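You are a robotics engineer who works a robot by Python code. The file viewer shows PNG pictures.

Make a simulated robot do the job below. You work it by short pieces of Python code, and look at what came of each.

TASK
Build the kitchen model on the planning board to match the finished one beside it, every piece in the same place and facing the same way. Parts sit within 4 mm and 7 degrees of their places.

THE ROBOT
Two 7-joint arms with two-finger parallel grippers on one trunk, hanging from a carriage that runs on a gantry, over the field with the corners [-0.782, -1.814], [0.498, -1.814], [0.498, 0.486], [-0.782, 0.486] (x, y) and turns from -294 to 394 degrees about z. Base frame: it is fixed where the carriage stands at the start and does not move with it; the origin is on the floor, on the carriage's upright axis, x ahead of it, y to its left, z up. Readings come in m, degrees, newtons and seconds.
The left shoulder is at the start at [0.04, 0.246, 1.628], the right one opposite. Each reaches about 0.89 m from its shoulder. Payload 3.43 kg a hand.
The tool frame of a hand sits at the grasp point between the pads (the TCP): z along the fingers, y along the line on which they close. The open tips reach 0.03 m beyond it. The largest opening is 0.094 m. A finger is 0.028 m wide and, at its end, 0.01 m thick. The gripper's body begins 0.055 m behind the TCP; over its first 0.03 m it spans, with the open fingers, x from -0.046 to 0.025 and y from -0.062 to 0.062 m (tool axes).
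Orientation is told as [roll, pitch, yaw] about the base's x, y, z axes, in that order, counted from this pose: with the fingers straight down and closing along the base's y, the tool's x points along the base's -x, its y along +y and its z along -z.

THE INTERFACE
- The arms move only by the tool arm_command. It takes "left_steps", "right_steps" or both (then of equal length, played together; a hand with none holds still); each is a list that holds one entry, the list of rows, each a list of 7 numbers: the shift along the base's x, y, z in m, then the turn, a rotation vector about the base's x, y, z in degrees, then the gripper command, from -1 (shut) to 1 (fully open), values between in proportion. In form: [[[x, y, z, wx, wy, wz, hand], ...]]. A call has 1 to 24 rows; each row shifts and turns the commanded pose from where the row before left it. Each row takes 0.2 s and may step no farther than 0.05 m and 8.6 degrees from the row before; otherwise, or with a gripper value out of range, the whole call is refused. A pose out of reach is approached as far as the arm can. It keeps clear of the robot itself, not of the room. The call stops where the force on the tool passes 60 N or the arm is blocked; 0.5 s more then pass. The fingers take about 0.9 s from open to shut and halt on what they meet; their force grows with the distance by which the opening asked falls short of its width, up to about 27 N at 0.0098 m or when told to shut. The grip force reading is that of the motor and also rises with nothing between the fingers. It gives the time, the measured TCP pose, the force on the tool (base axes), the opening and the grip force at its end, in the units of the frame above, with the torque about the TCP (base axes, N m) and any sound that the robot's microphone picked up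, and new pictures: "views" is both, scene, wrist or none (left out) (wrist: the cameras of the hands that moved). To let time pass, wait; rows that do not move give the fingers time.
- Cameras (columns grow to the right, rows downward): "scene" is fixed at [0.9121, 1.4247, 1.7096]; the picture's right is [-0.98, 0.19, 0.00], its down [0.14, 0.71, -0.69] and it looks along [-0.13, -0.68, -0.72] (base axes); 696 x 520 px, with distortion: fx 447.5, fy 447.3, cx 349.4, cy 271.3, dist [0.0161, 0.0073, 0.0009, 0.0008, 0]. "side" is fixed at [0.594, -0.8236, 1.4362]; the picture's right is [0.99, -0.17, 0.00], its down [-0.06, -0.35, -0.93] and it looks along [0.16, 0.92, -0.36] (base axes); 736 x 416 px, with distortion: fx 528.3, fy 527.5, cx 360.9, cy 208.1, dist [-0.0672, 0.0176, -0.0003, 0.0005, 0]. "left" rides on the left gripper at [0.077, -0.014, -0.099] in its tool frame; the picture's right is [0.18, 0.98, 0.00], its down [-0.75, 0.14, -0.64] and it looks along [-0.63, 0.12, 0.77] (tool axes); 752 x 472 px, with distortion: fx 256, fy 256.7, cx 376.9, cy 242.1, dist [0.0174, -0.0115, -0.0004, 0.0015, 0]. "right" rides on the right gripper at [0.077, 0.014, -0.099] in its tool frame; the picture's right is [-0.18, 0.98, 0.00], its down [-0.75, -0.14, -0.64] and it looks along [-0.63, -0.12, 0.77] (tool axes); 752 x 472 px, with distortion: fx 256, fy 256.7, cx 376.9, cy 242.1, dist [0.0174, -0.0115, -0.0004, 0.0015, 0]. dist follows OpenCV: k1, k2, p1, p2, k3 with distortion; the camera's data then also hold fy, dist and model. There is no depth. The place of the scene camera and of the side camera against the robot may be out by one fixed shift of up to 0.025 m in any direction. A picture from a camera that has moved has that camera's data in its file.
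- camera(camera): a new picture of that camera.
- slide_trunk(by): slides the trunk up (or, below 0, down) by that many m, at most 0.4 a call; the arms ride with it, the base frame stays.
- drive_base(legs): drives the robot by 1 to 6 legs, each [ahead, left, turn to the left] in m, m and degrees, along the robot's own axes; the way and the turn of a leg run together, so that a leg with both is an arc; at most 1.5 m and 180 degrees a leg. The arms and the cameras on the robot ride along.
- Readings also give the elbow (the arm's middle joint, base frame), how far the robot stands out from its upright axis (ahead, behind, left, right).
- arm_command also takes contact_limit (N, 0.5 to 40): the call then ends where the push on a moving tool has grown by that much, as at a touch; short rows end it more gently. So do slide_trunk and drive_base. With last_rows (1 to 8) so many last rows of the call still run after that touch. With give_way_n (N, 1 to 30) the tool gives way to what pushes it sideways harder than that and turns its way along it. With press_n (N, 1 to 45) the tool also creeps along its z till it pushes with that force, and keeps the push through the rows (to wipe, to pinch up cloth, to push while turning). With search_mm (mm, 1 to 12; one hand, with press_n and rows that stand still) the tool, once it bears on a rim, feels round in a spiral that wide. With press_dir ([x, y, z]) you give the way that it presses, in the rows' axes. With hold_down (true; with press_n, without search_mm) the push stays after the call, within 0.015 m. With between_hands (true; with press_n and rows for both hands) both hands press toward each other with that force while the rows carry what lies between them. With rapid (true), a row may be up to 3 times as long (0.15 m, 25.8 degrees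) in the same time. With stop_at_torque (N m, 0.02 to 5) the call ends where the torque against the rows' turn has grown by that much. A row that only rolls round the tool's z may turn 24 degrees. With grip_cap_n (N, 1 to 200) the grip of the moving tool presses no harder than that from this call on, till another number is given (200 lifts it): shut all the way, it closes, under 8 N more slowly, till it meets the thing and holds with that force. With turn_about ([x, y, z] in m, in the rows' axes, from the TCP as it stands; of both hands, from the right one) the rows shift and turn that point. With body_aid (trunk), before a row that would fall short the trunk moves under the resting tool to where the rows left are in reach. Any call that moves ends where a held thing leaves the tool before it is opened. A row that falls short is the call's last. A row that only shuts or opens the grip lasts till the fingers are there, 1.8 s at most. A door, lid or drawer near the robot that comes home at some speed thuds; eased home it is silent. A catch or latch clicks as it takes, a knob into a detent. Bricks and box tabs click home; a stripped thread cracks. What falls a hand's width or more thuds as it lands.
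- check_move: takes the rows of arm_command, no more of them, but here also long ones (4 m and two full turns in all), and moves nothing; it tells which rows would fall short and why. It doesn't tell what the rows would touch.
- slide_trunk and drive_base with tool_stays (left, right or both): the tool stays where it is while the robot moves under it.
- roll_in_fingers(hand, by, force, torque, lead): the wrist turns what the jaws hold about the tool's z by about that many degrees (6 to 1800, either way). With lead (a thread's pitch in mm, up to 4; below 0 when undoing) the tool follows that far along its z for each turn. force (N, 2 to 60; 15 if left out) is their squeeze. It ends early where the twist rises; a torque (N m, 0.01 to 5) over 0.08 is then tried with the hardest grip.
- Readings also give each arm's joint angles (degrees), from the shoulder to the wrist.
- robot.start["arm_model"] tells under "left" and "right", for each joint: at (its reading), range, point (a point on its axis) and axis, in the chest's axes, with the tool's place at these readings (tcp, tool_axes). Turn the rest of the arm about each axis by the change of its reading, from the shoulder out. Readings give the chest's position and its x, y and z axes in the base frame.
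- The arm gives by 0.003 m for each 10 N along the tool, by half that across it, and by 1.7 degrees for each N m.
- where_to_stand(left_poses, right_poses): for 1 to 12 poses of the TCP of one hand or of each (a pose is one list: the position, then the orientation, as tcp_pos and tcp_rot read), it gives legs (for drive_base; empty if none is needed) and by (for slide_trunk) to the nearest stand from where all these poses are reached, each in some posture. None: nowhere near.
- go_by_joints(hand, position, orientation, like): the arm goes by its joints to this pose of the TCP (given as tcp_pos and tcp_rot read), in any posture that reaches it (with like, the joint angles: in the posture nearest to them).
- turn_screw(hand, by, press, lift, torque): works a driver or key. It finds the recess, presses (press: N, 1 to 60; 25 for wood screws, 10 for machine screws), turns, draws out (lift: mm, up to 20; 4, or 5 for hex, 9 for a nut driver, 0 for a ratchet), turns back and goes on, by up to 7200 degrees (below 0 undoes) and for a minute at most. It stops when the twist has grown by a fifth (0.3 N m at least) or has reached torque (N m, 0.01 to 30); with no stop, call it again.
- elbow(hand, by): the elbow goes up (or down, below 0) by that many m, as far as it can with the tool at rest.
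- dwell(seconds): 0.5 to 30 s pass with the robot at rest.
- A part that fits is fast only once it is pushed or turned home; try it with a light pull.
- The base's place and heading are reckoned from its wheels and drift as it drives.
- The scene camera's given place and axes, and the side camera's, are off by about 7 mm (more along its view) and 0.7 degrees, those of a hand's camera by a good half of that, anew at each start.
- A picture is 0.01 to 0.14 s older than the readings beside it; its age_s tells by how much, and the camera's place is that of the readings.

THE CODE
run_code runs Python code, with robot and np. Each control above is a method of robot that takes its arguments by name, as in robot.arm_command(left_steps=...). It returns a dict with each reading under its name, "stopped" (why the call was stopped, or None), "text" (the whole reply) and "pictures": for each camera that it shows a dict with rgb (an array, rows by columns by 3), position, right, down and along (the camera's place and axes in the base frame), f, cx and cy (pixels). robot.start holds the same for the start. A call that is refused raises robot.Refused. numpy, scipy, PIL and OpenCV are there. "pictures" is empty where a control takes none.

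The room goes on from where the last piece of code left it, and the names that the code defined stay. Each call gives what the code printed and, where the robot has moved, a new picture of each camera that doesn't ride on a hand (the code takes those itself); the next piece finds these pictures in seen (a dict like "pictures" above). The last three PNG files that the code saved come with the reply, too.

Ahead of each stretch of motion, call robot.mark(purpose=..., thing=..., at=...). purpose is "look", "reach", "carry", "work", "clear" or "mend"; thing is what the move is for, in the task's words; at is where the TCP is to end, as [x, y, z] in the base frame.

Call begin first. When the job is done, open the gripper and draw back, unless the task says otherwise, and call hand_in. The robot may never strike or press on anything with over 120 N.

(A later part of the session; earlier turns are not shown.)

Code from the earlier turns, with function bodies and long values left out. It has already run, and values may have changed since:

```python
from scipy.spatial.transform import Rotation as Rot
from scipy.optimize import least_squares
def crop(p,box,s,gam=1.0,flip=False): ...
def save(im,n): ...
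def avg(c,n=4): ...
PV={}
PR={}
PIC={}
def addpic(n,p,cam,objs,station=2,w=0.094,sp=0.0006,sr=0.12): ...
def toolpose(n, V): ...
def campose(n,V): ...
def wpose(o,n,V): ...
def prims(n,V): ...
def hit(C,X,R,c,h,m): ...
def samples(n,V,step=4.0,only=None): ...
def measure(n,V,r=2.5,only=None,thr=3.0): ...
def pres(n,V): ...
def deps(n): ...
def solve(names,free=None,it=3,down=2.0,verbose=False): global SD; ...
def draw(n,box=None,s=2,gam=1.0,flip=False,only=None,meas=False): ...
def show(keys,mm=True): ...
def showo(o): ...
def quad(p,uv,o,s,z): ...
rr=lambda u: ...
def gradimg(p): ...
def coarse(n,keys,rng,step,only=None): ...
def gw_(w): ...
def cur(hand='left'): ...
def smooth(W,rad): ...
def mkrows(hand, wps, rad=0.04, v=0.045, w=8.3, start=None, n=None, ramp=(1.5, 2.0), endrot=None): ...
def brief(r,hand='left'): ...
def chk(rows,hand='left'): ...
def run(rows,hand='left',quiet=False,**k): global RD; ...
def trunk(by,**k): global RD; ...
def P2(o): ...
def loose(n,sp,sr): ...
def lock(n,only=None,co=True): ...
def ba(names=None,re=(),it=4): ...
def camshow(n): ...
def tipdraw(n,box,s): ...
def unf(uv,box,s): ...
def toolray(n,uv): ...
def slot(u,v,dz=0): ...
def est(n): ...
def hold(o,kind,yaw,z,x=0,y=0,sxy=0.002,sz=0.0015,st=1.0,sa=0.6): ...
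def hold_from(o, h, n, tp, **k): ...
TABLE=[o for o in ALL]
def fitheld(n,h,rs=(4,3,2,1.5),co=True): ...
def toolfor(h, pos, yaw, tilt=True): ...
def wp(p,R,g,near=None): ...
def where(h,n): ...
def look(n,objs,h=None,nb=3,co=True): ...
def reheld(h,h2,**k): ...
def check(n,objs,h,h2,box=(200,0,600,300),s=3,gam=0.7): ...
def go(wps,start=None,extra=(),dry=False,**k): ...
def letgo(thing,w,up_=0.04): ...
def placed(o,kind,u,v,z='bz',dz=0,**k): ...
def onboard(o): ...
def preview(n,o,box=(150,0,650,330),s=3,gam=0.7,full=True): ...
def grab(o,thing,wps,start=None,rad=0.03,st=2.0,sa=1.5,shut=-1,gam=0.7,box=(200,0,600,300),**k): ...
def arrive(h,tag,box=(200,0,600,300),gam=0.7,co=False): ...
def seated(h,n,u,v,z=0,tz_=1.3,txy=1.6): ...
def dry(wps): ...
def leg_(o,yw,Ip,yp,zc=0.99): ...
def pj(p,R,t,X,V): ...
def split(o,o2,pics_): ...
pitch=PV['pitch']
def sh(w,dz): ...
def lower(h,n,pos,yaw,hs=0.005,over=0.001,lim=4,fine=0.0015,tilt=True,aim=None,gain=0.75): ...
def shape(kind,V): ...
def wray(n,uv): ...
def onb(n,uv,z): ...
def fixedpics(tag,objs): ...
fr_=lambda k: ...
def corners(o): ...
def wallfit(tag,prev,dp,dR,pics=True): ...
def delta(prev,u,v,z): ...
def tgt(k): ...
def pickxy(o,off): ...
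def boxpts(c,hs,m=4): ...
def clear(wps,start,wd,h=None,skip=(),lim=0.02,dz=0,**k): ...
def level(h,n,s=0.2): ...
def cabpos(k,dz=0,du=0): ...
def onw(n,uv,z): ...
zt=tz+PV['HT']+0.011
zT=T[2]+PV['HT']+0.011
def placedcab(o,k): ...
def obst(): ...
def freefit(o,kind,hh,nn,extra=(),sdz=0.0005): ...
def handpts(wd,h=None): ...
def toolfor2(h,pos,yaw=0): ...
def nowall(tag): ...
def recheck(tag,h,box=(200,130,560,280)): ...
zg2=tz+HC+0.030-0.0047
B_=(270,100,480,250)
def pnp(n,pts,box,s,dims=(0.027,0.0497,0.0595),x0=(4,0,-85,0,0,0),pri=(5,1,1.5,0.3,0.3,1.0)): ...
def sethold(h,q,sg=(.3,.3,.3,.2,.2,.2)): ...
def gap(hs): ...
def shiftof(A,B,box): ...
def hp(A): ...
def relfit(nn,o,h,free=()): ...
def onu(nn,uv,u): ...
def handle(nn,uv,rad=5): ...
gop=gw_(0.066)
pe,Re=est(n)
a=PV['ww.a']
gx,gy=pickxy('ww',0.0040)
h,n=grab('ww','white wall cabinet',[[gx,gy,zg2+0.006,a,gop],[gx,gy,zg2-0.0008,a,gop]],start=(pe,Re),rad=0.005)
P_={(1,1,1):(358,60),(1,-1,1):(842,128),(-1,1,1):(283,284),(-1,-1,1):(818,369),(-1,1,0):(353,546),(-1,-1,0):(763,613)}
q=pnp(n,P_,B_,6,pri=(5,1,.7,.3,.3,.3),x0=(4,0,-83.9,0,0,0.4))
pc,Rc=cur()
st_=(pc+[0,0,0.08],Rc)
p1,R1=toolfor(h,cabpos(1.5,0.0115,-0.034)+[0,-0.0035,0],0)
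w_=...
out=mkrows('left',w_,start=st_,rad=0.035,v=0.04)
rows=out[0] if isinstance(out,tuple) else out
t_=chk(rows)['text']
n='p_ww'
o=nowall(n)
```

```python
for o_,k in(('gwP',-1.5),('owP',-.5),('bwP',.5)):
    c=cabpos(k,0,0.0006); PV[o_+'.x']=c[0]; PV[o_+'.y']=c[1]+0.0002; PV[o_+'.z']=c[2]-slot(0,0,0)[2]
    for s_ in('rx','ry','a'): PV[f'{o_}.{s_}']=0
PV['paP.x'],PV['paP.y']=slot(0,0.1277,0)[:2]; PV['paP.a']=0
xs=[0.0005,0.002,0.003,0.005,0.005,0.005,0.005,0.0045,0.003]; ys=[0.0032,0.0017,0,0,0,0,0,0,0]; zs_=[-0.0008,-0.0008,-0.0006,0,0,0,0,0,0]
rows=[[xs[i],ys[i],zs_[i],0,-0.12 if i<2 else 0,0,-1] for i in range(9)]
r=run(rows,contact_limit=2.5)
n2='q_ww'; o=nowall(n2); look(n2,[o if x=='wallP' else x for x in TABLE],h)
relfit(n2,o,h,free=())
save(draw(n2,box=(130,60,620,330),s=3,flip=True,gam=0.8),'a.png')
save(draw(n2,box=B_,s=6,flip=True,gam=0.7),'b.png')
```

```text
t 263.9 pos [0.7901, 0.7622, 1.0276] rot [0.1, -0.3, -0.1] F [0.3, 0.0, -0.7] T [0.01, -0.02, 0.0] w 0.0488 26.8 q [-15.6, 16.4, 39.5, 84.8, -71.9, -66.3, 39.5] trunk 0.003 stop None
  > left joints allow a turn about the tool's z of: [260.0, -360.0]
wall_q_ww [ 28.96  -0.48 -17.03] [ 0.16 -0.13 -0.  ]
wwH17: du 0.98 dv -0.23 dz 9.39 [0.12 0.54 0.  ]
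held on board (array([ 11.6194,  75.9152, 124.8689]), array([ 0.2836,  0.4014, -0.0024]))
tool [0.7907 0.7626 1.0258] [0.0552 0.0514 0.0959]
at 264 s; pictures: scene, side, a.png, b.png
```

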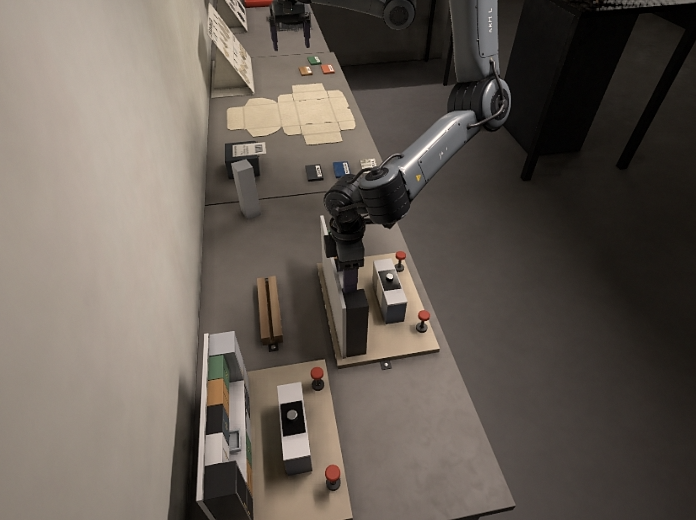

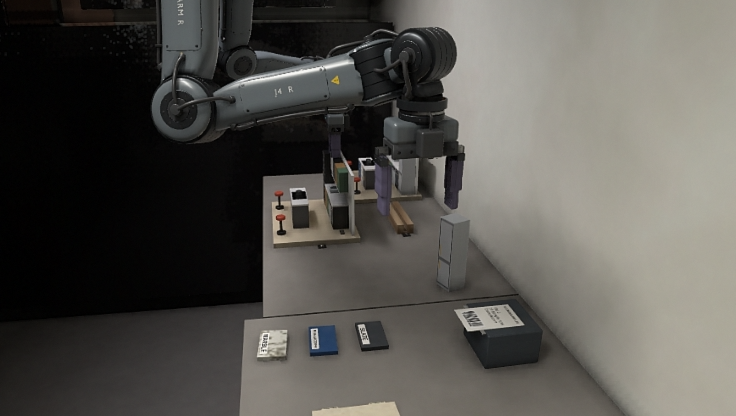

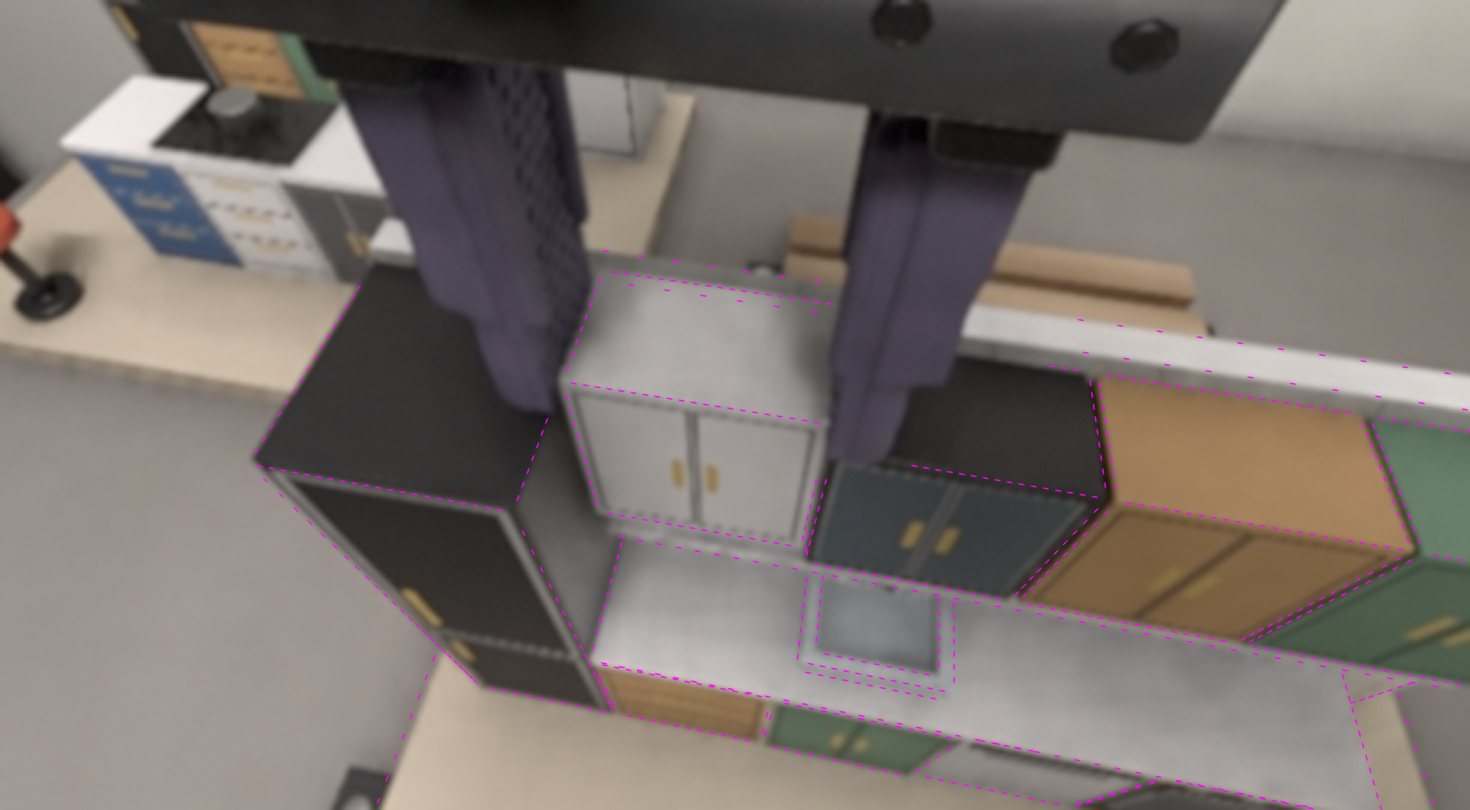

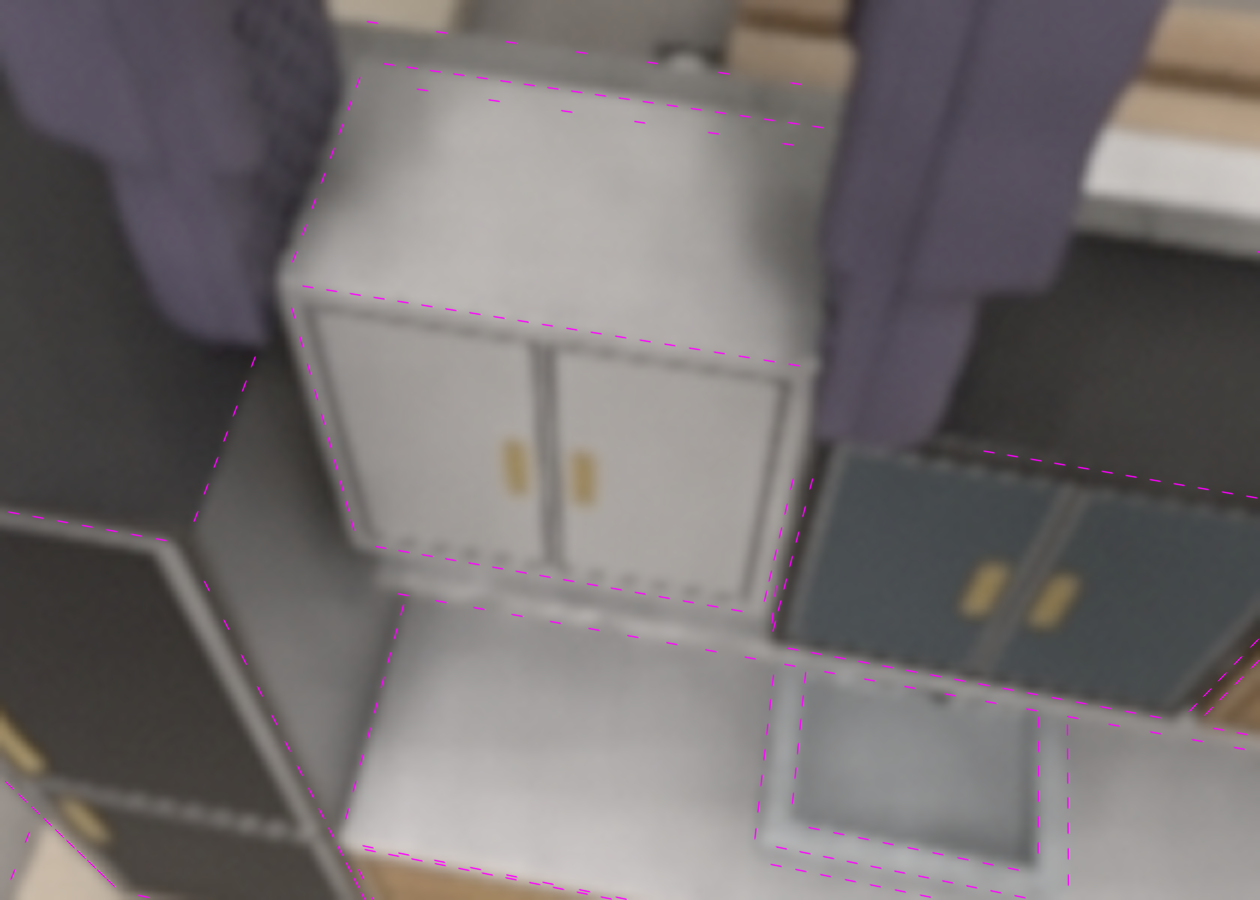

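```python
r=run([[-0.0001,0.0001,-0.0009,0,0,0,-1],[0,0,-0.0007,0,0,0,-1]],contact_limit=2.5)
n3='r_ww'; o=nowall(n3); look(n3,[o if x=='wallP' else x for x in TABLE],h)
relfit(n3,o,h,free=())
def handles(nn,ks,u=-0.0022):
    """find each cabinet's pair of handles by their expected place"""
    Rc,C=campose(nn,PV); out={}
    for name,(v_,z_) in ks.items():
        X=[]
        for s_ in(-1,1):
            best=None; uv=None
            # project by inverting wray
            tgt_=slot(u,v_+s_*0.0037,z_)
            f=lambda p_:(lambda C_,d_:(np.cross(d_/np.linalg.norm(d_),(tgt_-C_)/np.linalg.norm(tgt_-C_))))(*wray(nn,p_))
            uv=least_squares(f,[376,200]).x
            A=PIC[nn]['rgb'].astype(float); x0,y0=int(round(uv[0])),int(round(uv[1])); P=A[y0-9:y0+10,x0-5:x0+6]
            Y=(P[...,0]+P[...,1])/2-P[...,2]; Y=Y-np.median(Y); W_=np.clip(Y-0.5*Y.max(),0,None)
            yy,xx=np.mgrid[y0-9:y0+10,x0-5:x0+6]; X.append(onu(nn,np.array([(W_*xx).sum(),(W_*yy).sum()])/W_.sum(),u))
        print(name,np.round(np.mean(X,0),2),np.round(X[1]-X[0],2))
handles(n3,{'ww':(0.0759,0.152),'bw':(0.0249,0.1445),'gw':(-0.078,0.1445)})
save(draw(n3,box=B_,s=6,flip=True,gam=0.7),'b.png')
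```

```text
t 264.6 pos [0.7896, 0.761, 1.0253] rot [0.0, -0.3, -0.1] F [-0.5, 1.2, -1.2] T [-0.01, 0.02, 0.02] w 0.0488 27.0 q [-15.7, 16.5, 39.2, 84.6, -71.4, -66.1, 39.2] trunk 0.003 stop None
  > left joints allow a turn about the tool's z of: [260.0, -360.0]
wall_r_ww [ 29.06  -0.49 -17.03] [ 0.17 -0.16 -0.  ]
wwH17: du 0.73 dv 0.23 dz 8.34 [ 0.12  0.54 -0.02]
held on board (array([ 11.4061,  76.3564, 123.8133]), array([ 0.2804,  0.3779, -0.019 ]))
tool [0.7905 0.763  1.0247] [0.0521 0.0278 0.0794]
ww [ -2.2   76.57 153.45] [0.   7.18 0.01]
bw [ -2.2   25.26 145.1 ] [ 0.    7.17 -0.07]
gw [ -2.2  -77.72 144.82] [ 0.    7.09 -0.15]
at 265 s; pictures: scene, side, b.png
```

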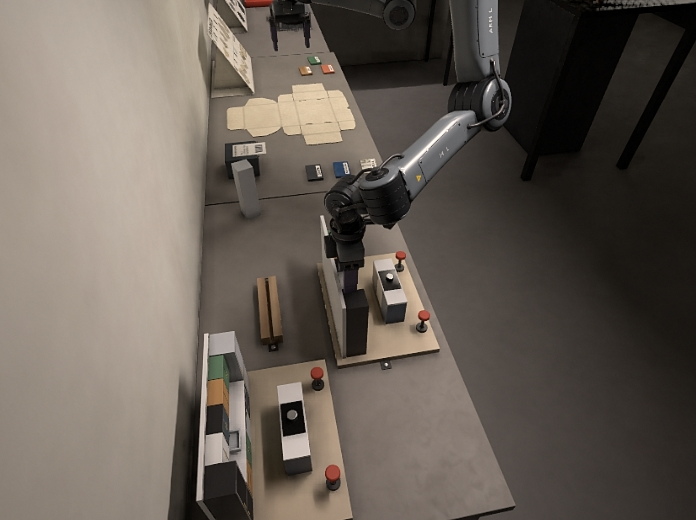

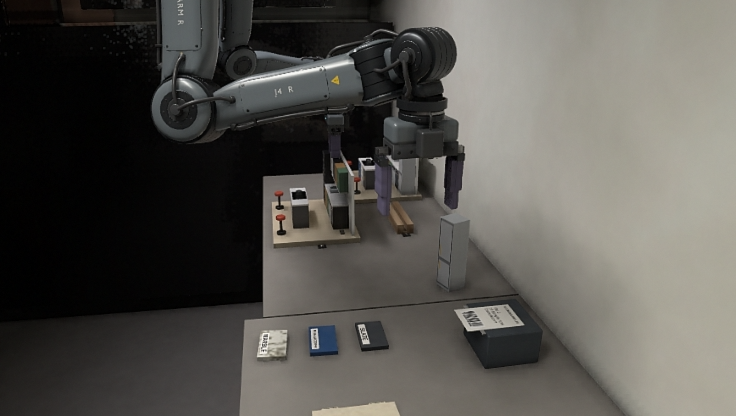

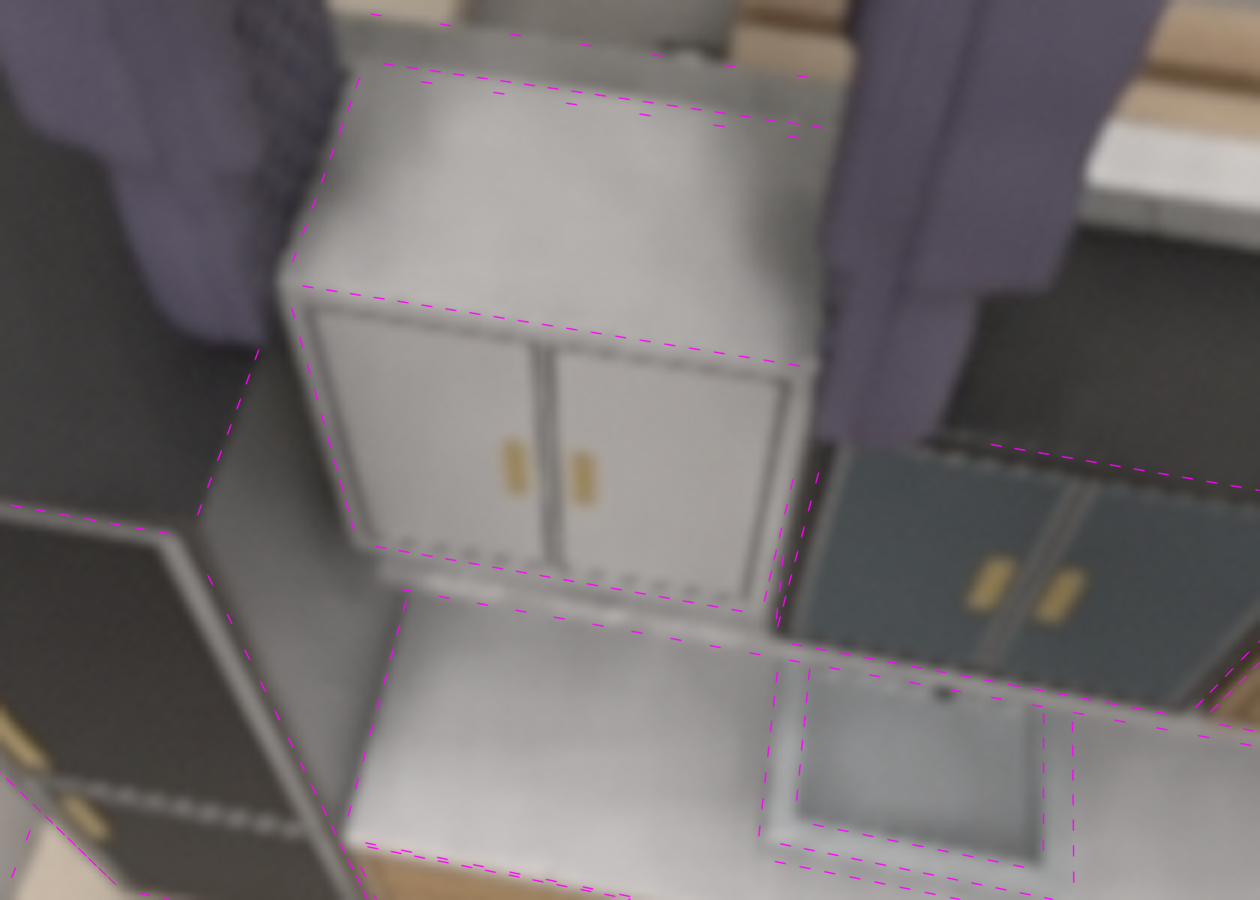

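```python
p0_=cur()[0]
robot.mark(purpose='clear',thing='white wall cabinet',at=[float(p0_[0]),float(p0_[1]),1.05])
r=run([[0,0,0,0,0,0,gw_(0.060)]])
placedcab('ww',1.5); PR['wwP.z']=(PR['wwP.z'][0],0.002)
n4='s_ww'; o=nowall(n4); look(n4,[o if x=='wallP' else x for x in TABLE])
relfit(n4,o,None,free=('wwP',))
handles(n4,{'ww':(0.0759,0.1455),'bw':(0.0249,0.1445),'gw':(-0.078,0.1445)})
save(draw(n4,box=B_,s=6,flip=True,gam=0.7),'b.png')
```

```text
t 265.4 pos [0.7892, 0.7611, 1.0252] rot [0.0, -0.9, -0.2] F [0.5, 0.3, 0.5] T [0.02, -0.02, 0.0] w 0.0599 0.1 q [-16.1, 16.4, 39.3, 84.9, -70.8, -65.5, 38.8] trunk 0.003 stop None
  > left_mean force: [0.04, 0.34, -0.07]
  > right_mean force: [0.32, 0.05, 0.31]
  > left joints allow a turn about the tool's z of: [260.0, -360.0]
wall_s_ww [ 29.09  -0.93 -16.82] [-0.09 -0.16  0.02]
wwP: du -1.32 dv -0.29 dz 2.10 [-0.25  0.6  -0.27]
tool [0.791  0.7625 1.0247] [-0.0651 -0.223   0.2874]
ww [ -2.2   75.94 145.54] [ 0.    7.18 -0.25]
bw [ -2.2   25.2  146.14] [0.   7.13 0.04]
gw [ -2.2  -77.68 145.08] [0.   7.07 0.02]
at 265 s; pictures: scene, side, b.png
```

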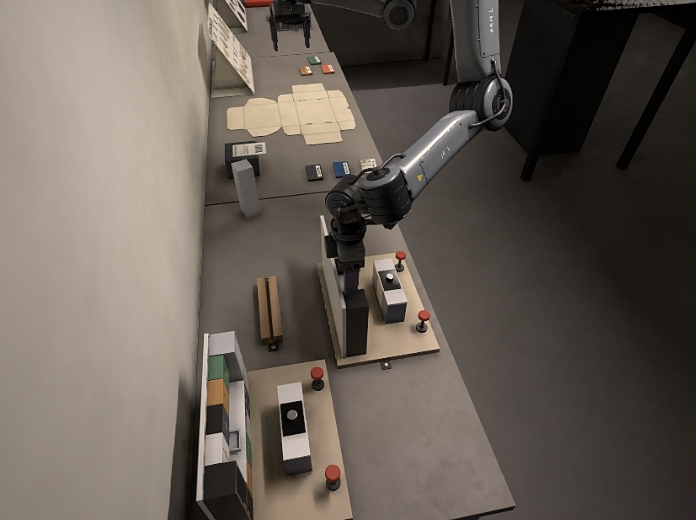

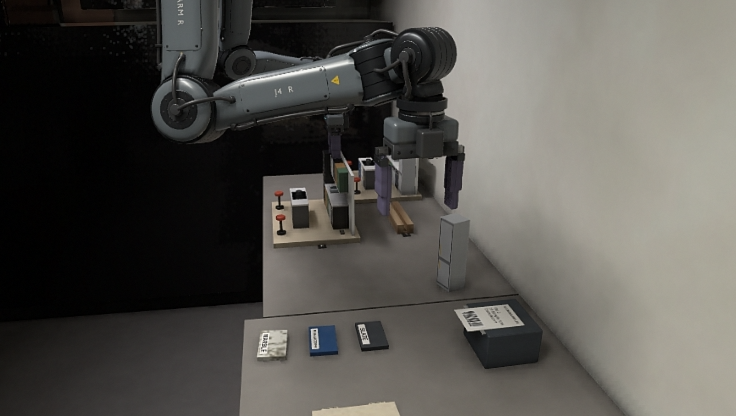

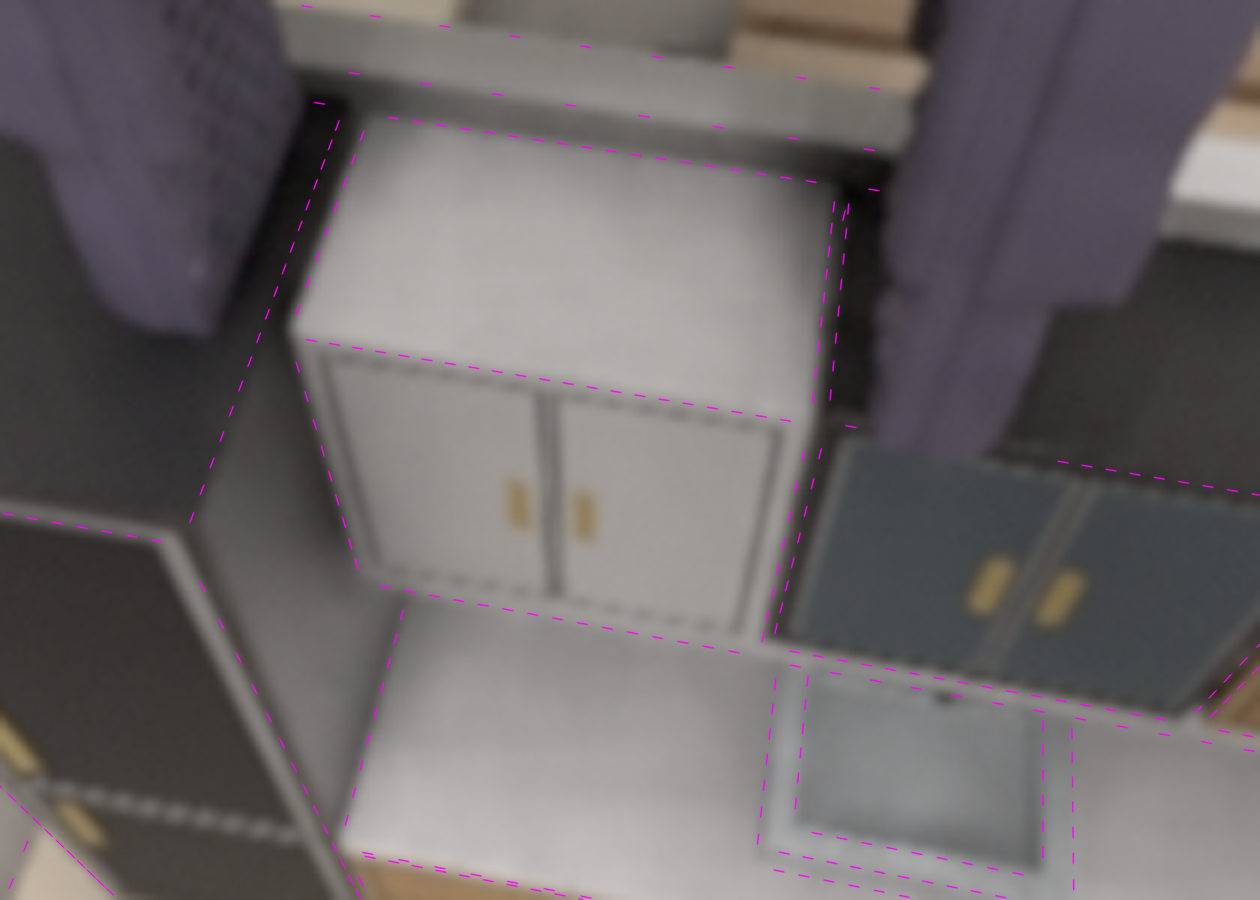

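```python
c=cabpos(1.5,0,0.0006); PV['wwP.x']=c[0]; PV['wwP.y']=c[1]; PV['wwP.z']=c[2]-slot(0,0,0)[2]; PV['wwP.rx']=PV['wwP.ry']=PV['wwP.a']=0
p0_=cur()[0]; a=PV['fr.a']; px,py=pickxy('fr',0.019); gop=gw_(0.072); T=slot(-0.019,-2.5*pitch,0)
print(a,px,py)
w_=[[p0_[0]-0.004,p0_[1]-0.003,1.052,0,gw_(0.060)],[0.86,0.56,1.054,8,gop],[px-0.008,py+0.02,zt+0.055,a,gop],[px,py,zt+0.032,a,gop]]
clear(w_,None,0.066,rad=0.02,lim=0.03)
out=mkrows('left',w_,rad=0.02); rows=out[0] if isinstance(out,tuple) else out
print(chk(rows)['text'])
dry([q[:4] for q in w_]+[[px,py,zt,a],[px,py,zt+0.04,a],[0.76,0.47,zT+0.025,3],[T[0]-0.004,T[1]-0.004,zT+0.01,0],[T[0],T[1],zT,0],[T[0],T[1],zT+0.04,0],[0.72,0.48,zT+0.05,0]])
```

```text
21.21976178407645 0.9859650313458719 0.22573742970395488
16 rows; tips-paP 4.6@0, tips-wallP 5.0@0, tips-bwP 6.9@0, tips-wwP 9.5@0, tips-fr 15.4@15, fing-wallP 19.6@0, fing-paP 23.6@0, fing-bwP 25.9@0, fing-wwP 26.2@0, tips-owP 28.4@1
every row is in reach
11 every row is in reach
at 265 s; pictures: scene, side
```

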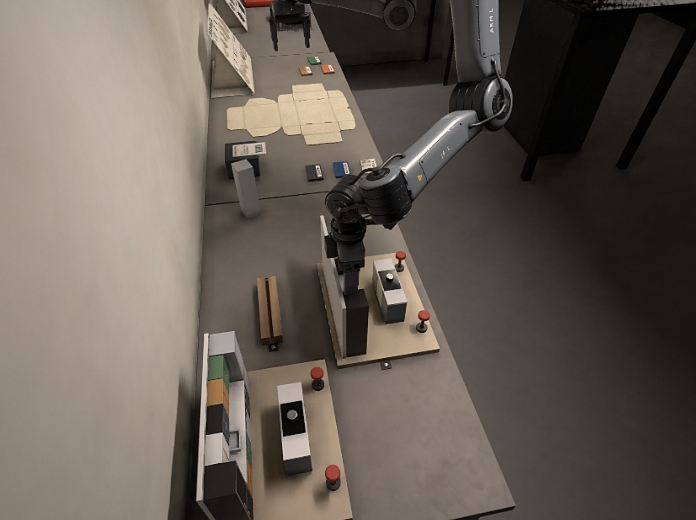

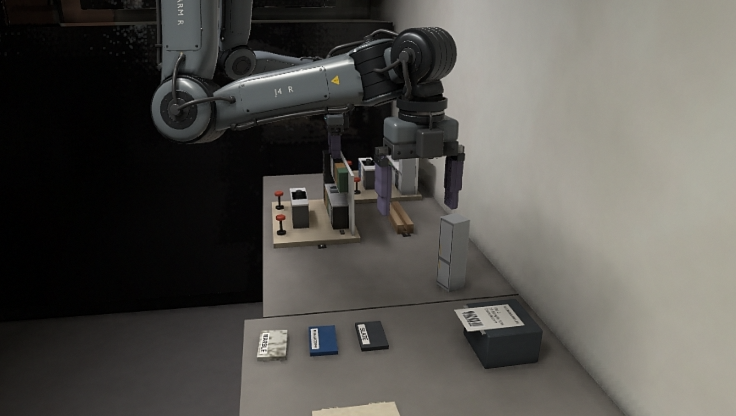

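```python
w_[0]=[p0_[0]-0.006,p0_[1]-0.003,1.054,0,gw_(0.060)]
robot.mark(purpose='reach',thing='fridge',at=[float(px),float(py),float(zt)])
r=go(w_,rad=0.015)
n='a_fr'; look(n,TABLE)
for r_ in(2,1.5):
    measure(n,PV,r_); solve([n],free=lambda k:k.split('.')[0] in['fr'],down=1.5)
showo('fr'); print(est(n)[0],est(n)[1].as_euler('ZYX',degrees=True))
save(draw(n,box=(0,0,752,472),s=2,flip=True,gam=0.9),'a.png')
save(draw(n,box=(270,60,480,260),s=5,flip=True,gam=0.9),'b.png')
sc=avg('scene',5); save(crop(sc,(305,205,405,375),7,gam=0.7),'c.png')
```

```text
t 269.1 pos [0.9867, 0.2271, 1.0216] rot [0.2, 0.3, 21.0] F [-0.1, -0.3, -0.1] T [0.01, 0.05, -0.01] w 0.072 0.0 q [36.8, -6.6, -42.1, 36.5, -45.2, -61.8, 106.9] trunk 0.003 stop None
  > left joints allow a turn about the tool's z of: [360.0, -100.0]
fr.x=1003.65±0.06 fr.y=232.51±0.06 fr.a=20.45±0.18
[0.9873 0.2275 1.0185] [21.1909  0.6329  0.379 ]
at 269 s; pictures: scene, side, a.png, b.png, c.png
```

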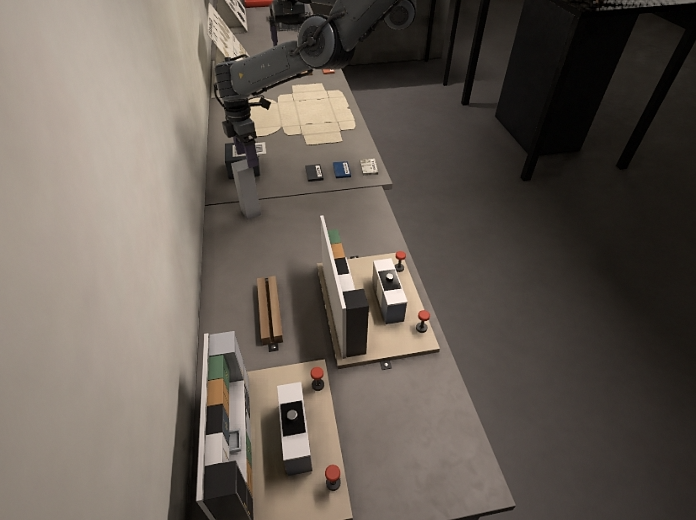

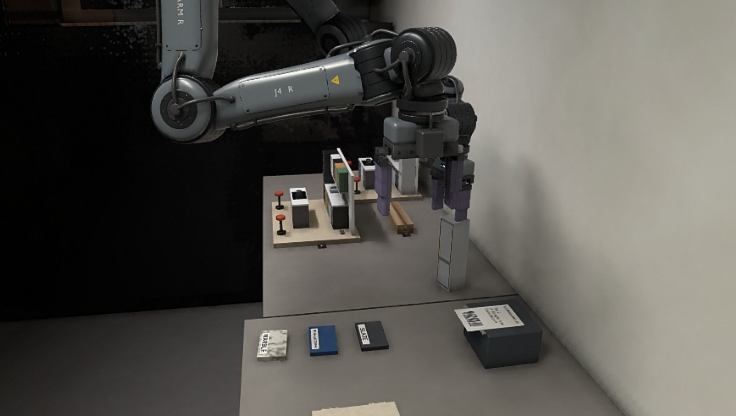

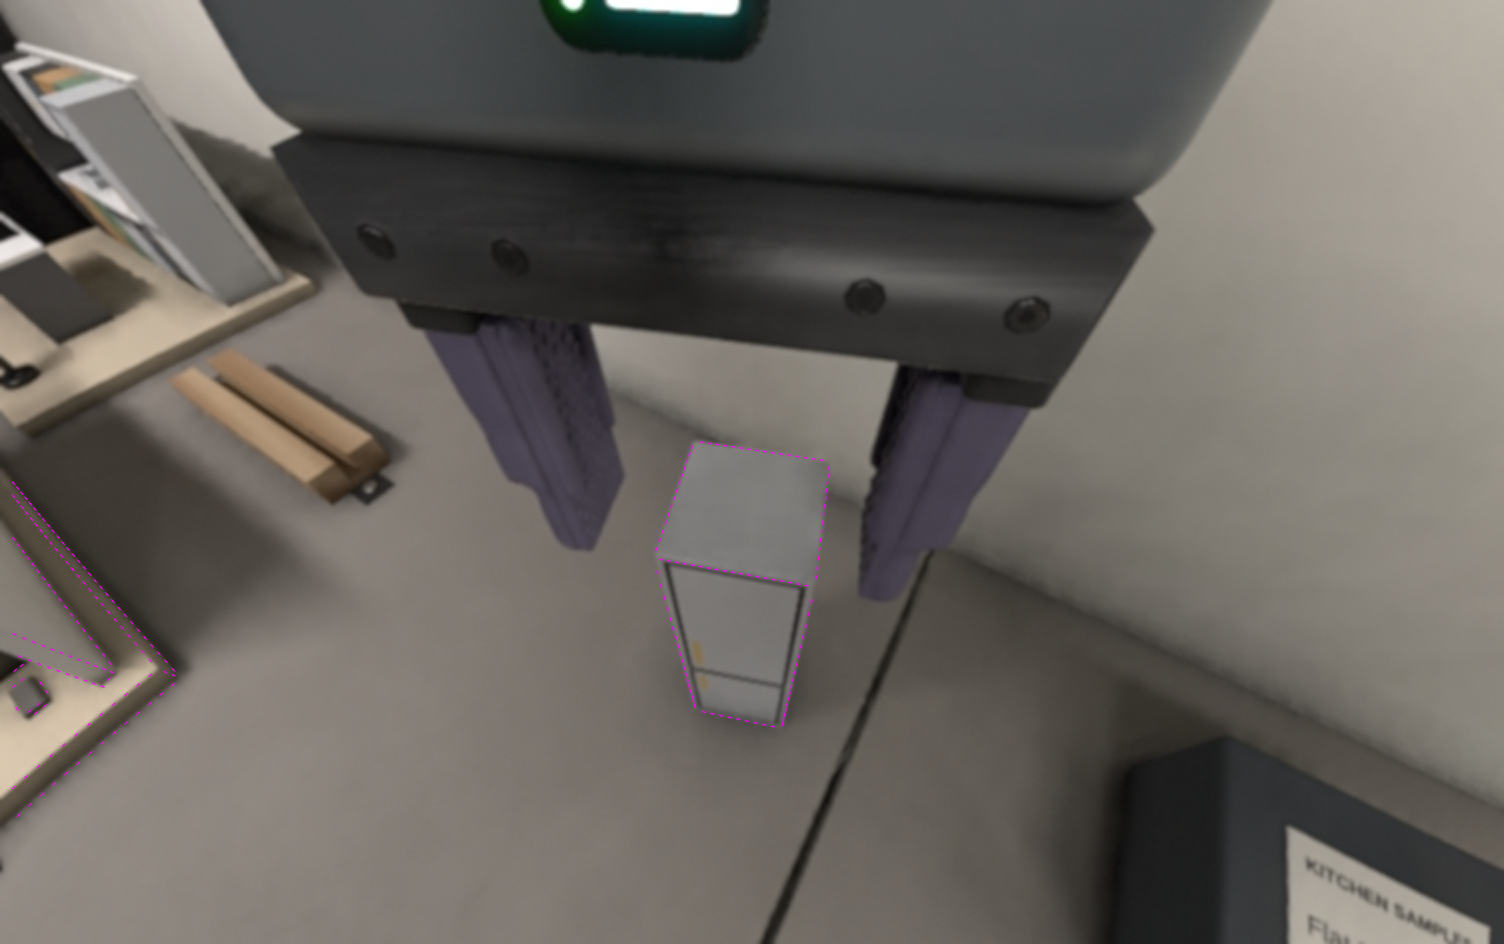

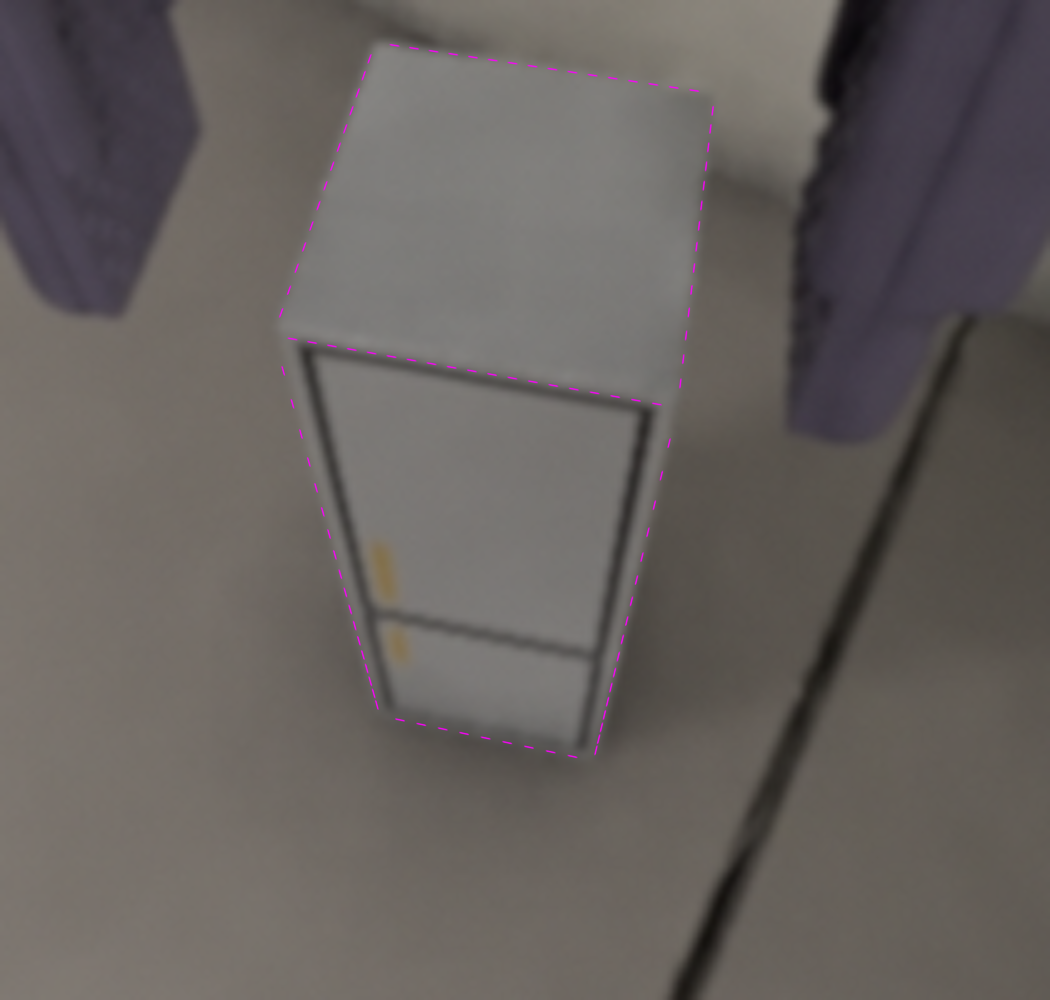

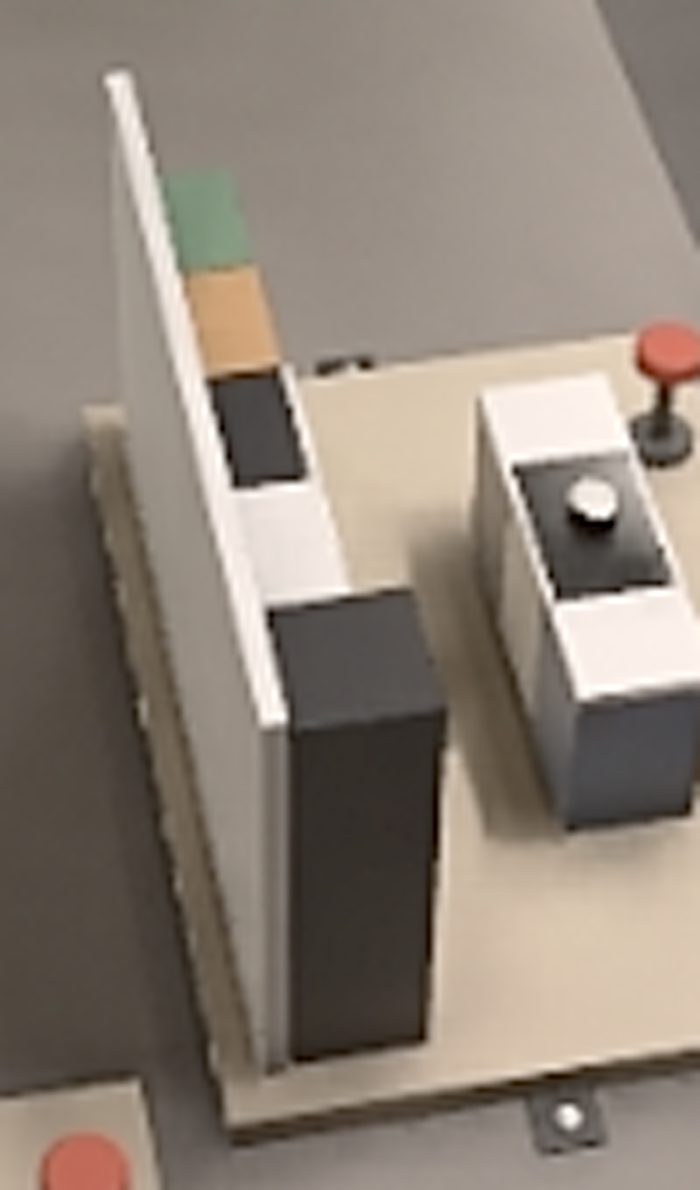

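```python
pc,Rc=cur(); PV['fr.a']=20.8; a=20.8; px,py=pickxy('fr',0.0197)
st_=(np.array([0.9868,0.2272,1.0212]),Rc)
h,n=grab('fr','fridge',[[px,py,zt+0.013,a,gop],[px,py,zt+0.001,a,gop]],start=st_,rad=0.01)
h0=h; print(est(n)[0],est(n)[1].as_euler('ZYX',degrees=True))
BT=(270,80,480,280)
save(draw(n,box=BT,s=5,flip=True,gam=0.8),'b.png')
```

```text
t 271.4 pos [0.9843, 0.2251, 0.9911] rot [-0.1, -0.1, 21.0] F [-0.3, 0.0, 0.1] T [-0.01, 0.0, 0.02] w 0.0495 27.0 q [38.3, -9.7, -44.5, 26.3, -36.6, -55.2, 99.8] trunk 0.003 stop None
  > left joints allow a turn about the tool's z of: [280.0, -90.0]
frH18.x=23.56±0.18 frH18.y=-1.74±0.18 frH18.z=-188.85±0.22 frH18.a=-0.70±0.19 frH18.rx=-0.73±0.07 frH18.ry=-1.26±0.06
[0.9846 0.2248 0.99  ] [21.0925 -0.1034 -0.106 ]
at 271 s; pictures: scene, side, b.png
```

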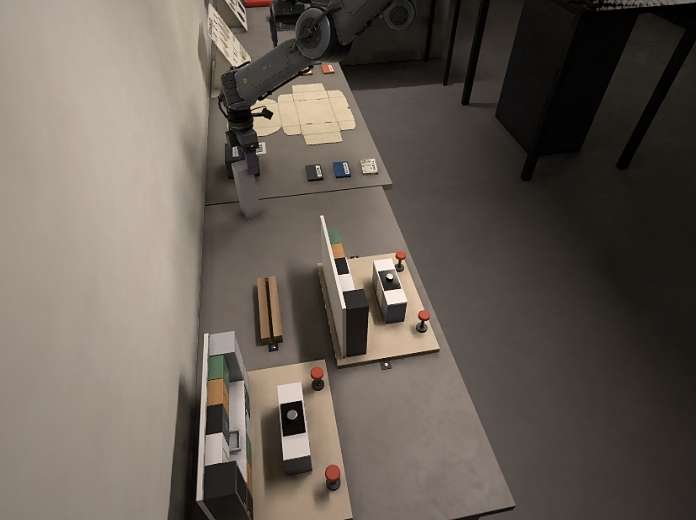

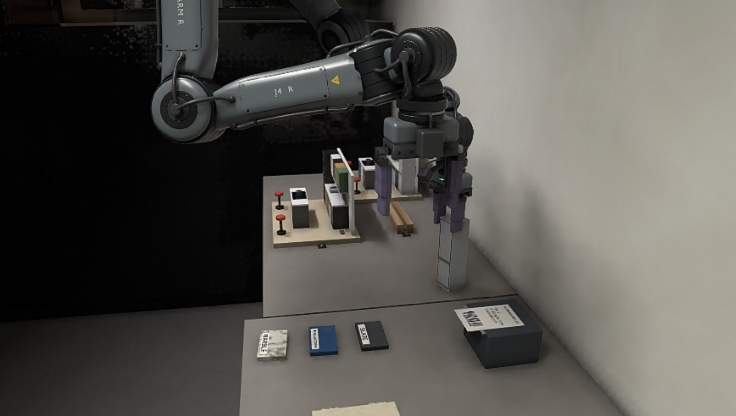

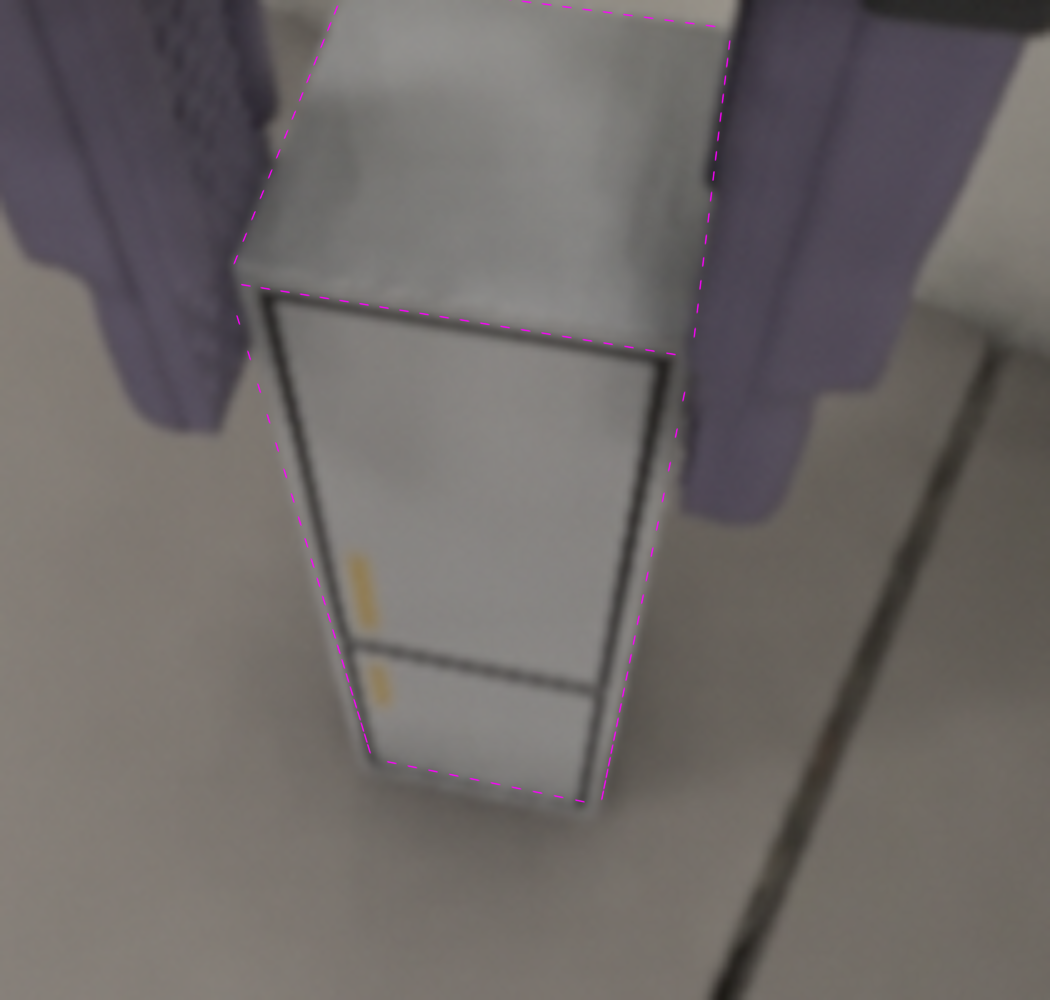

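```python
def pnp2(nn,pts,box,s,dims,x0,pri):
    Rc_,C=campose(nn,PV); pt,Rt=est(nn); keys=list(pts); uv=np.array([unf(pts[k],box,s) for k in keys])
    Xo=np.array([[k[0]*dims[0]/2,k[1]*dims[1]/2,k[2]*dims[2]] for k in keys])
    def res(q):
        Rm=Rot.from_euler('xyz',[q[4],q[5],0],degrees=True)*Rot.from_euler('z',q[3],degrees=True)
        Xw=Rt.apply(Rm.apply(Xo)+q[:3]/1000)+pt; u_=pj(PIC[nn],Rc_,C,Xw,PV); u_=u_[0] if isinstance(u_,tuple) else u_
        return np.r_[((np.array(u_)[:,:2]-uv)/0.35).ravel(),(q-np.array(x0))/np.array(pri)]
    s_=least_squares(res,np.array(x0,float)); sd=np.sqrt(np.diag(np.linalg.inv(s_.jac.T@s_.jac)))
    print('x y z a rx ry',np.round(s_.x,2),'+-',np.round(sd,2),'res px',np.round(s_.fun[:-6]*0.35,1)); return s_.x
P_={(-1,1,1):(234,268),(-1,-1,1):(694,341),(-1,1,0):(360,770),(-1,-1,0):(598,816),(1,-1,1):(732,27)}
q=pnp2(n,P_,BT,5,(0.0482,0.0497,0.1773),(20,0,-190,0,0,0),(5,1,.7,.3,.3,.5))
sethold(h,q,sg=(.3,.3,.3,.2,.15,.2)); gfr=n
BT2=(280,95,470,275)
save(draw(n,box=BT2,s=6,flip=True,gam=0.8),'b.png')
```

```text
x y z a rx ry [  21.27   -0.49 -190.21   -0.28   -0.32    0.26] +- [0.26 0.25 0.36 0.18 0.09 0.1 ] res px [ 0.2 -0.  -0.5  0.  -0.5  0.   0.7  0.   0.3  0. ]
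at 271 s; pictures: b.png
```

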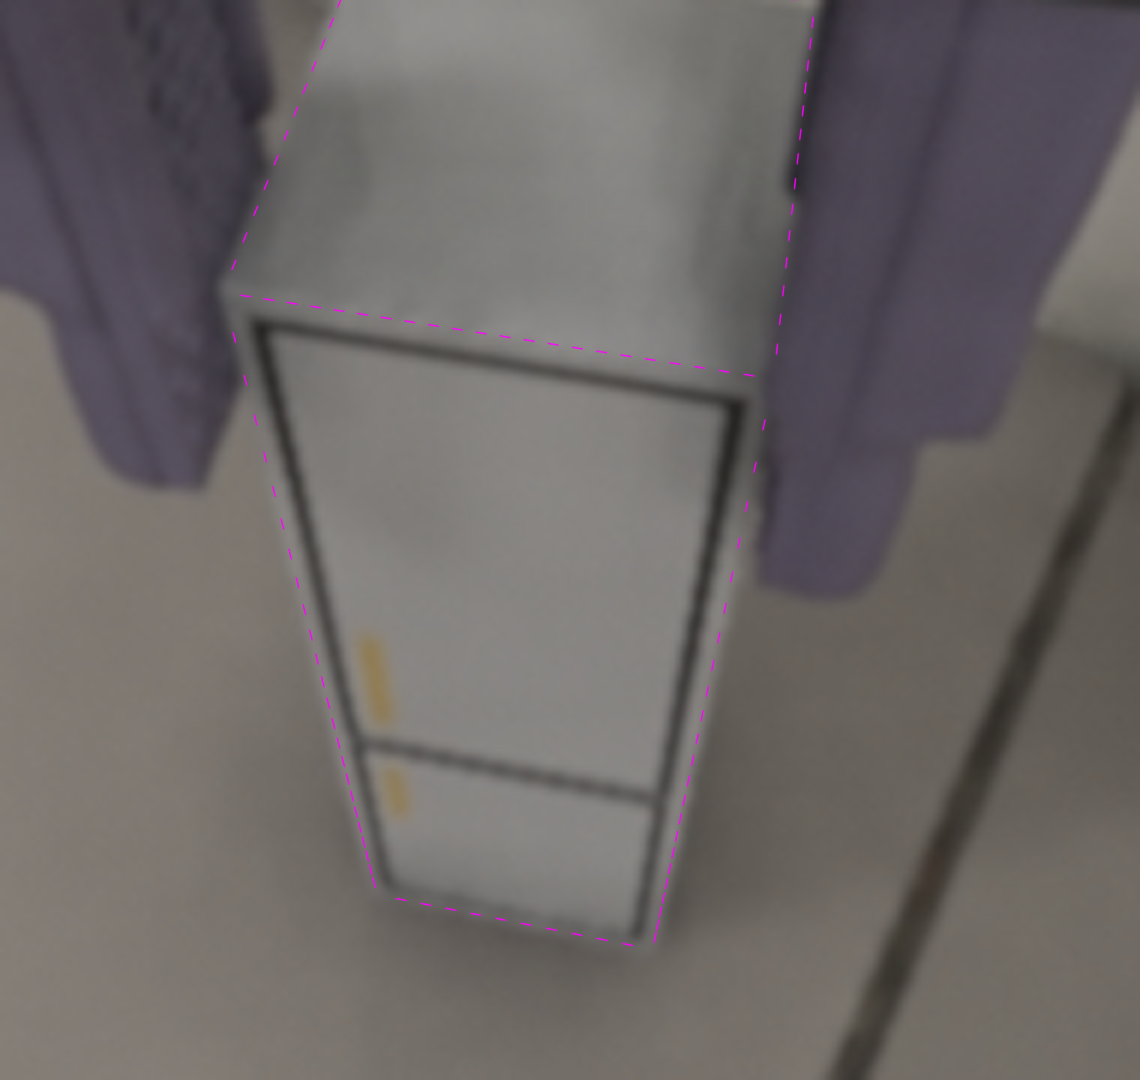

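```python
sethold(h,[21.3,0.0,-190.2,-0.1,-0.05,0.25],sg=(1,1,.4,.3,.3,.6))
p1,R1=toolfor(h,slot(-0.004,-2.5*pitch-0.005,0.0105),0); print(p1,R1.as_euler('ZYX',degrees=True))
pc,Rc=cur()
w_=[[pc[0]-0.002,pc[1]+0.002,pc[2]+0.042,a,-1],wp([p1[0]-0.004,p1[1]-0.075,p1[2]+0.012],R1,-1,0),wp(p1,R1,-1,0)]
clear(w_,None,0.049,h,rad=0.03,lim=0.03,v=0.036); clear(w_[:2]+[wp([p1[0]-0.002,p1[1]-0.04,p1[2]+0.006],R1,-1,0)],None,0.049,h,rad=0.03,lim=0.03,v=0.036)
robot.mark(purpose='carry',thing='fridge',at=[float(x) for x in toolfor(h,slot(0,-2.5*pitch,0),0)[0]])
r=go(w_,rad=0.03,v=0.036)
n='p_fr'; o=nowall(n); look(n,[o if x=='wallP' else x for x in TABLE],h)
relfit(n,o,h,free=())
save(draw(n,box=(130,60,620,330),s=3,flip=True,gam=0.8),'a.png')
save(draw(n,box=BT2,s=6,flip=True,gam=0.8),'b.png')
```

```text
[0.7571 0.5537 1.0172] [ 0.0999 -0.25    0.05  ]
15 rows; held-wallP 4.5@14, held-gwP 5.7@14, held-row 6.4@14, tips-gwP 10.1@14, held-board 10.5@14, held-shelf 14.6@14, fing-gwP 17.8@14, held-studs 20.4@14
14 rows; held-wallP 6.5@13, held-board 16.5@13
t 275.0 pos [0.7559, 0.5536, 1.0158] rot [0.4, 0.0, 0.1] F [0.4, -0.3, -2.2] T [-0.02, 0.02, 0.05] w 0.0495 26.7 q [-9.8, 48.8, -34.1, 104.3, -53.8, -50.4, 102.8] trunk 0.003 stop None
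  > left joints allow a turn about the tool's z of: [300.0, -190.0]
wall_p_fr [ 29.17  -1.23 -17.07] [ 0.12 -0.3  -0.01]
frH18: du -17.44 dv -3.23 dz -106.01 [0.01 0.77 0.19]
held on board (array([  -5.9071, -132.2891,    9.3281]), array([0.1304, 0.4649, 0.1759]))
tool [0.7567 0.5535 1.0162] [0.2514 0.2146 0.2267]
at 275 s; pictures: scene, side, a.png, b.png
```

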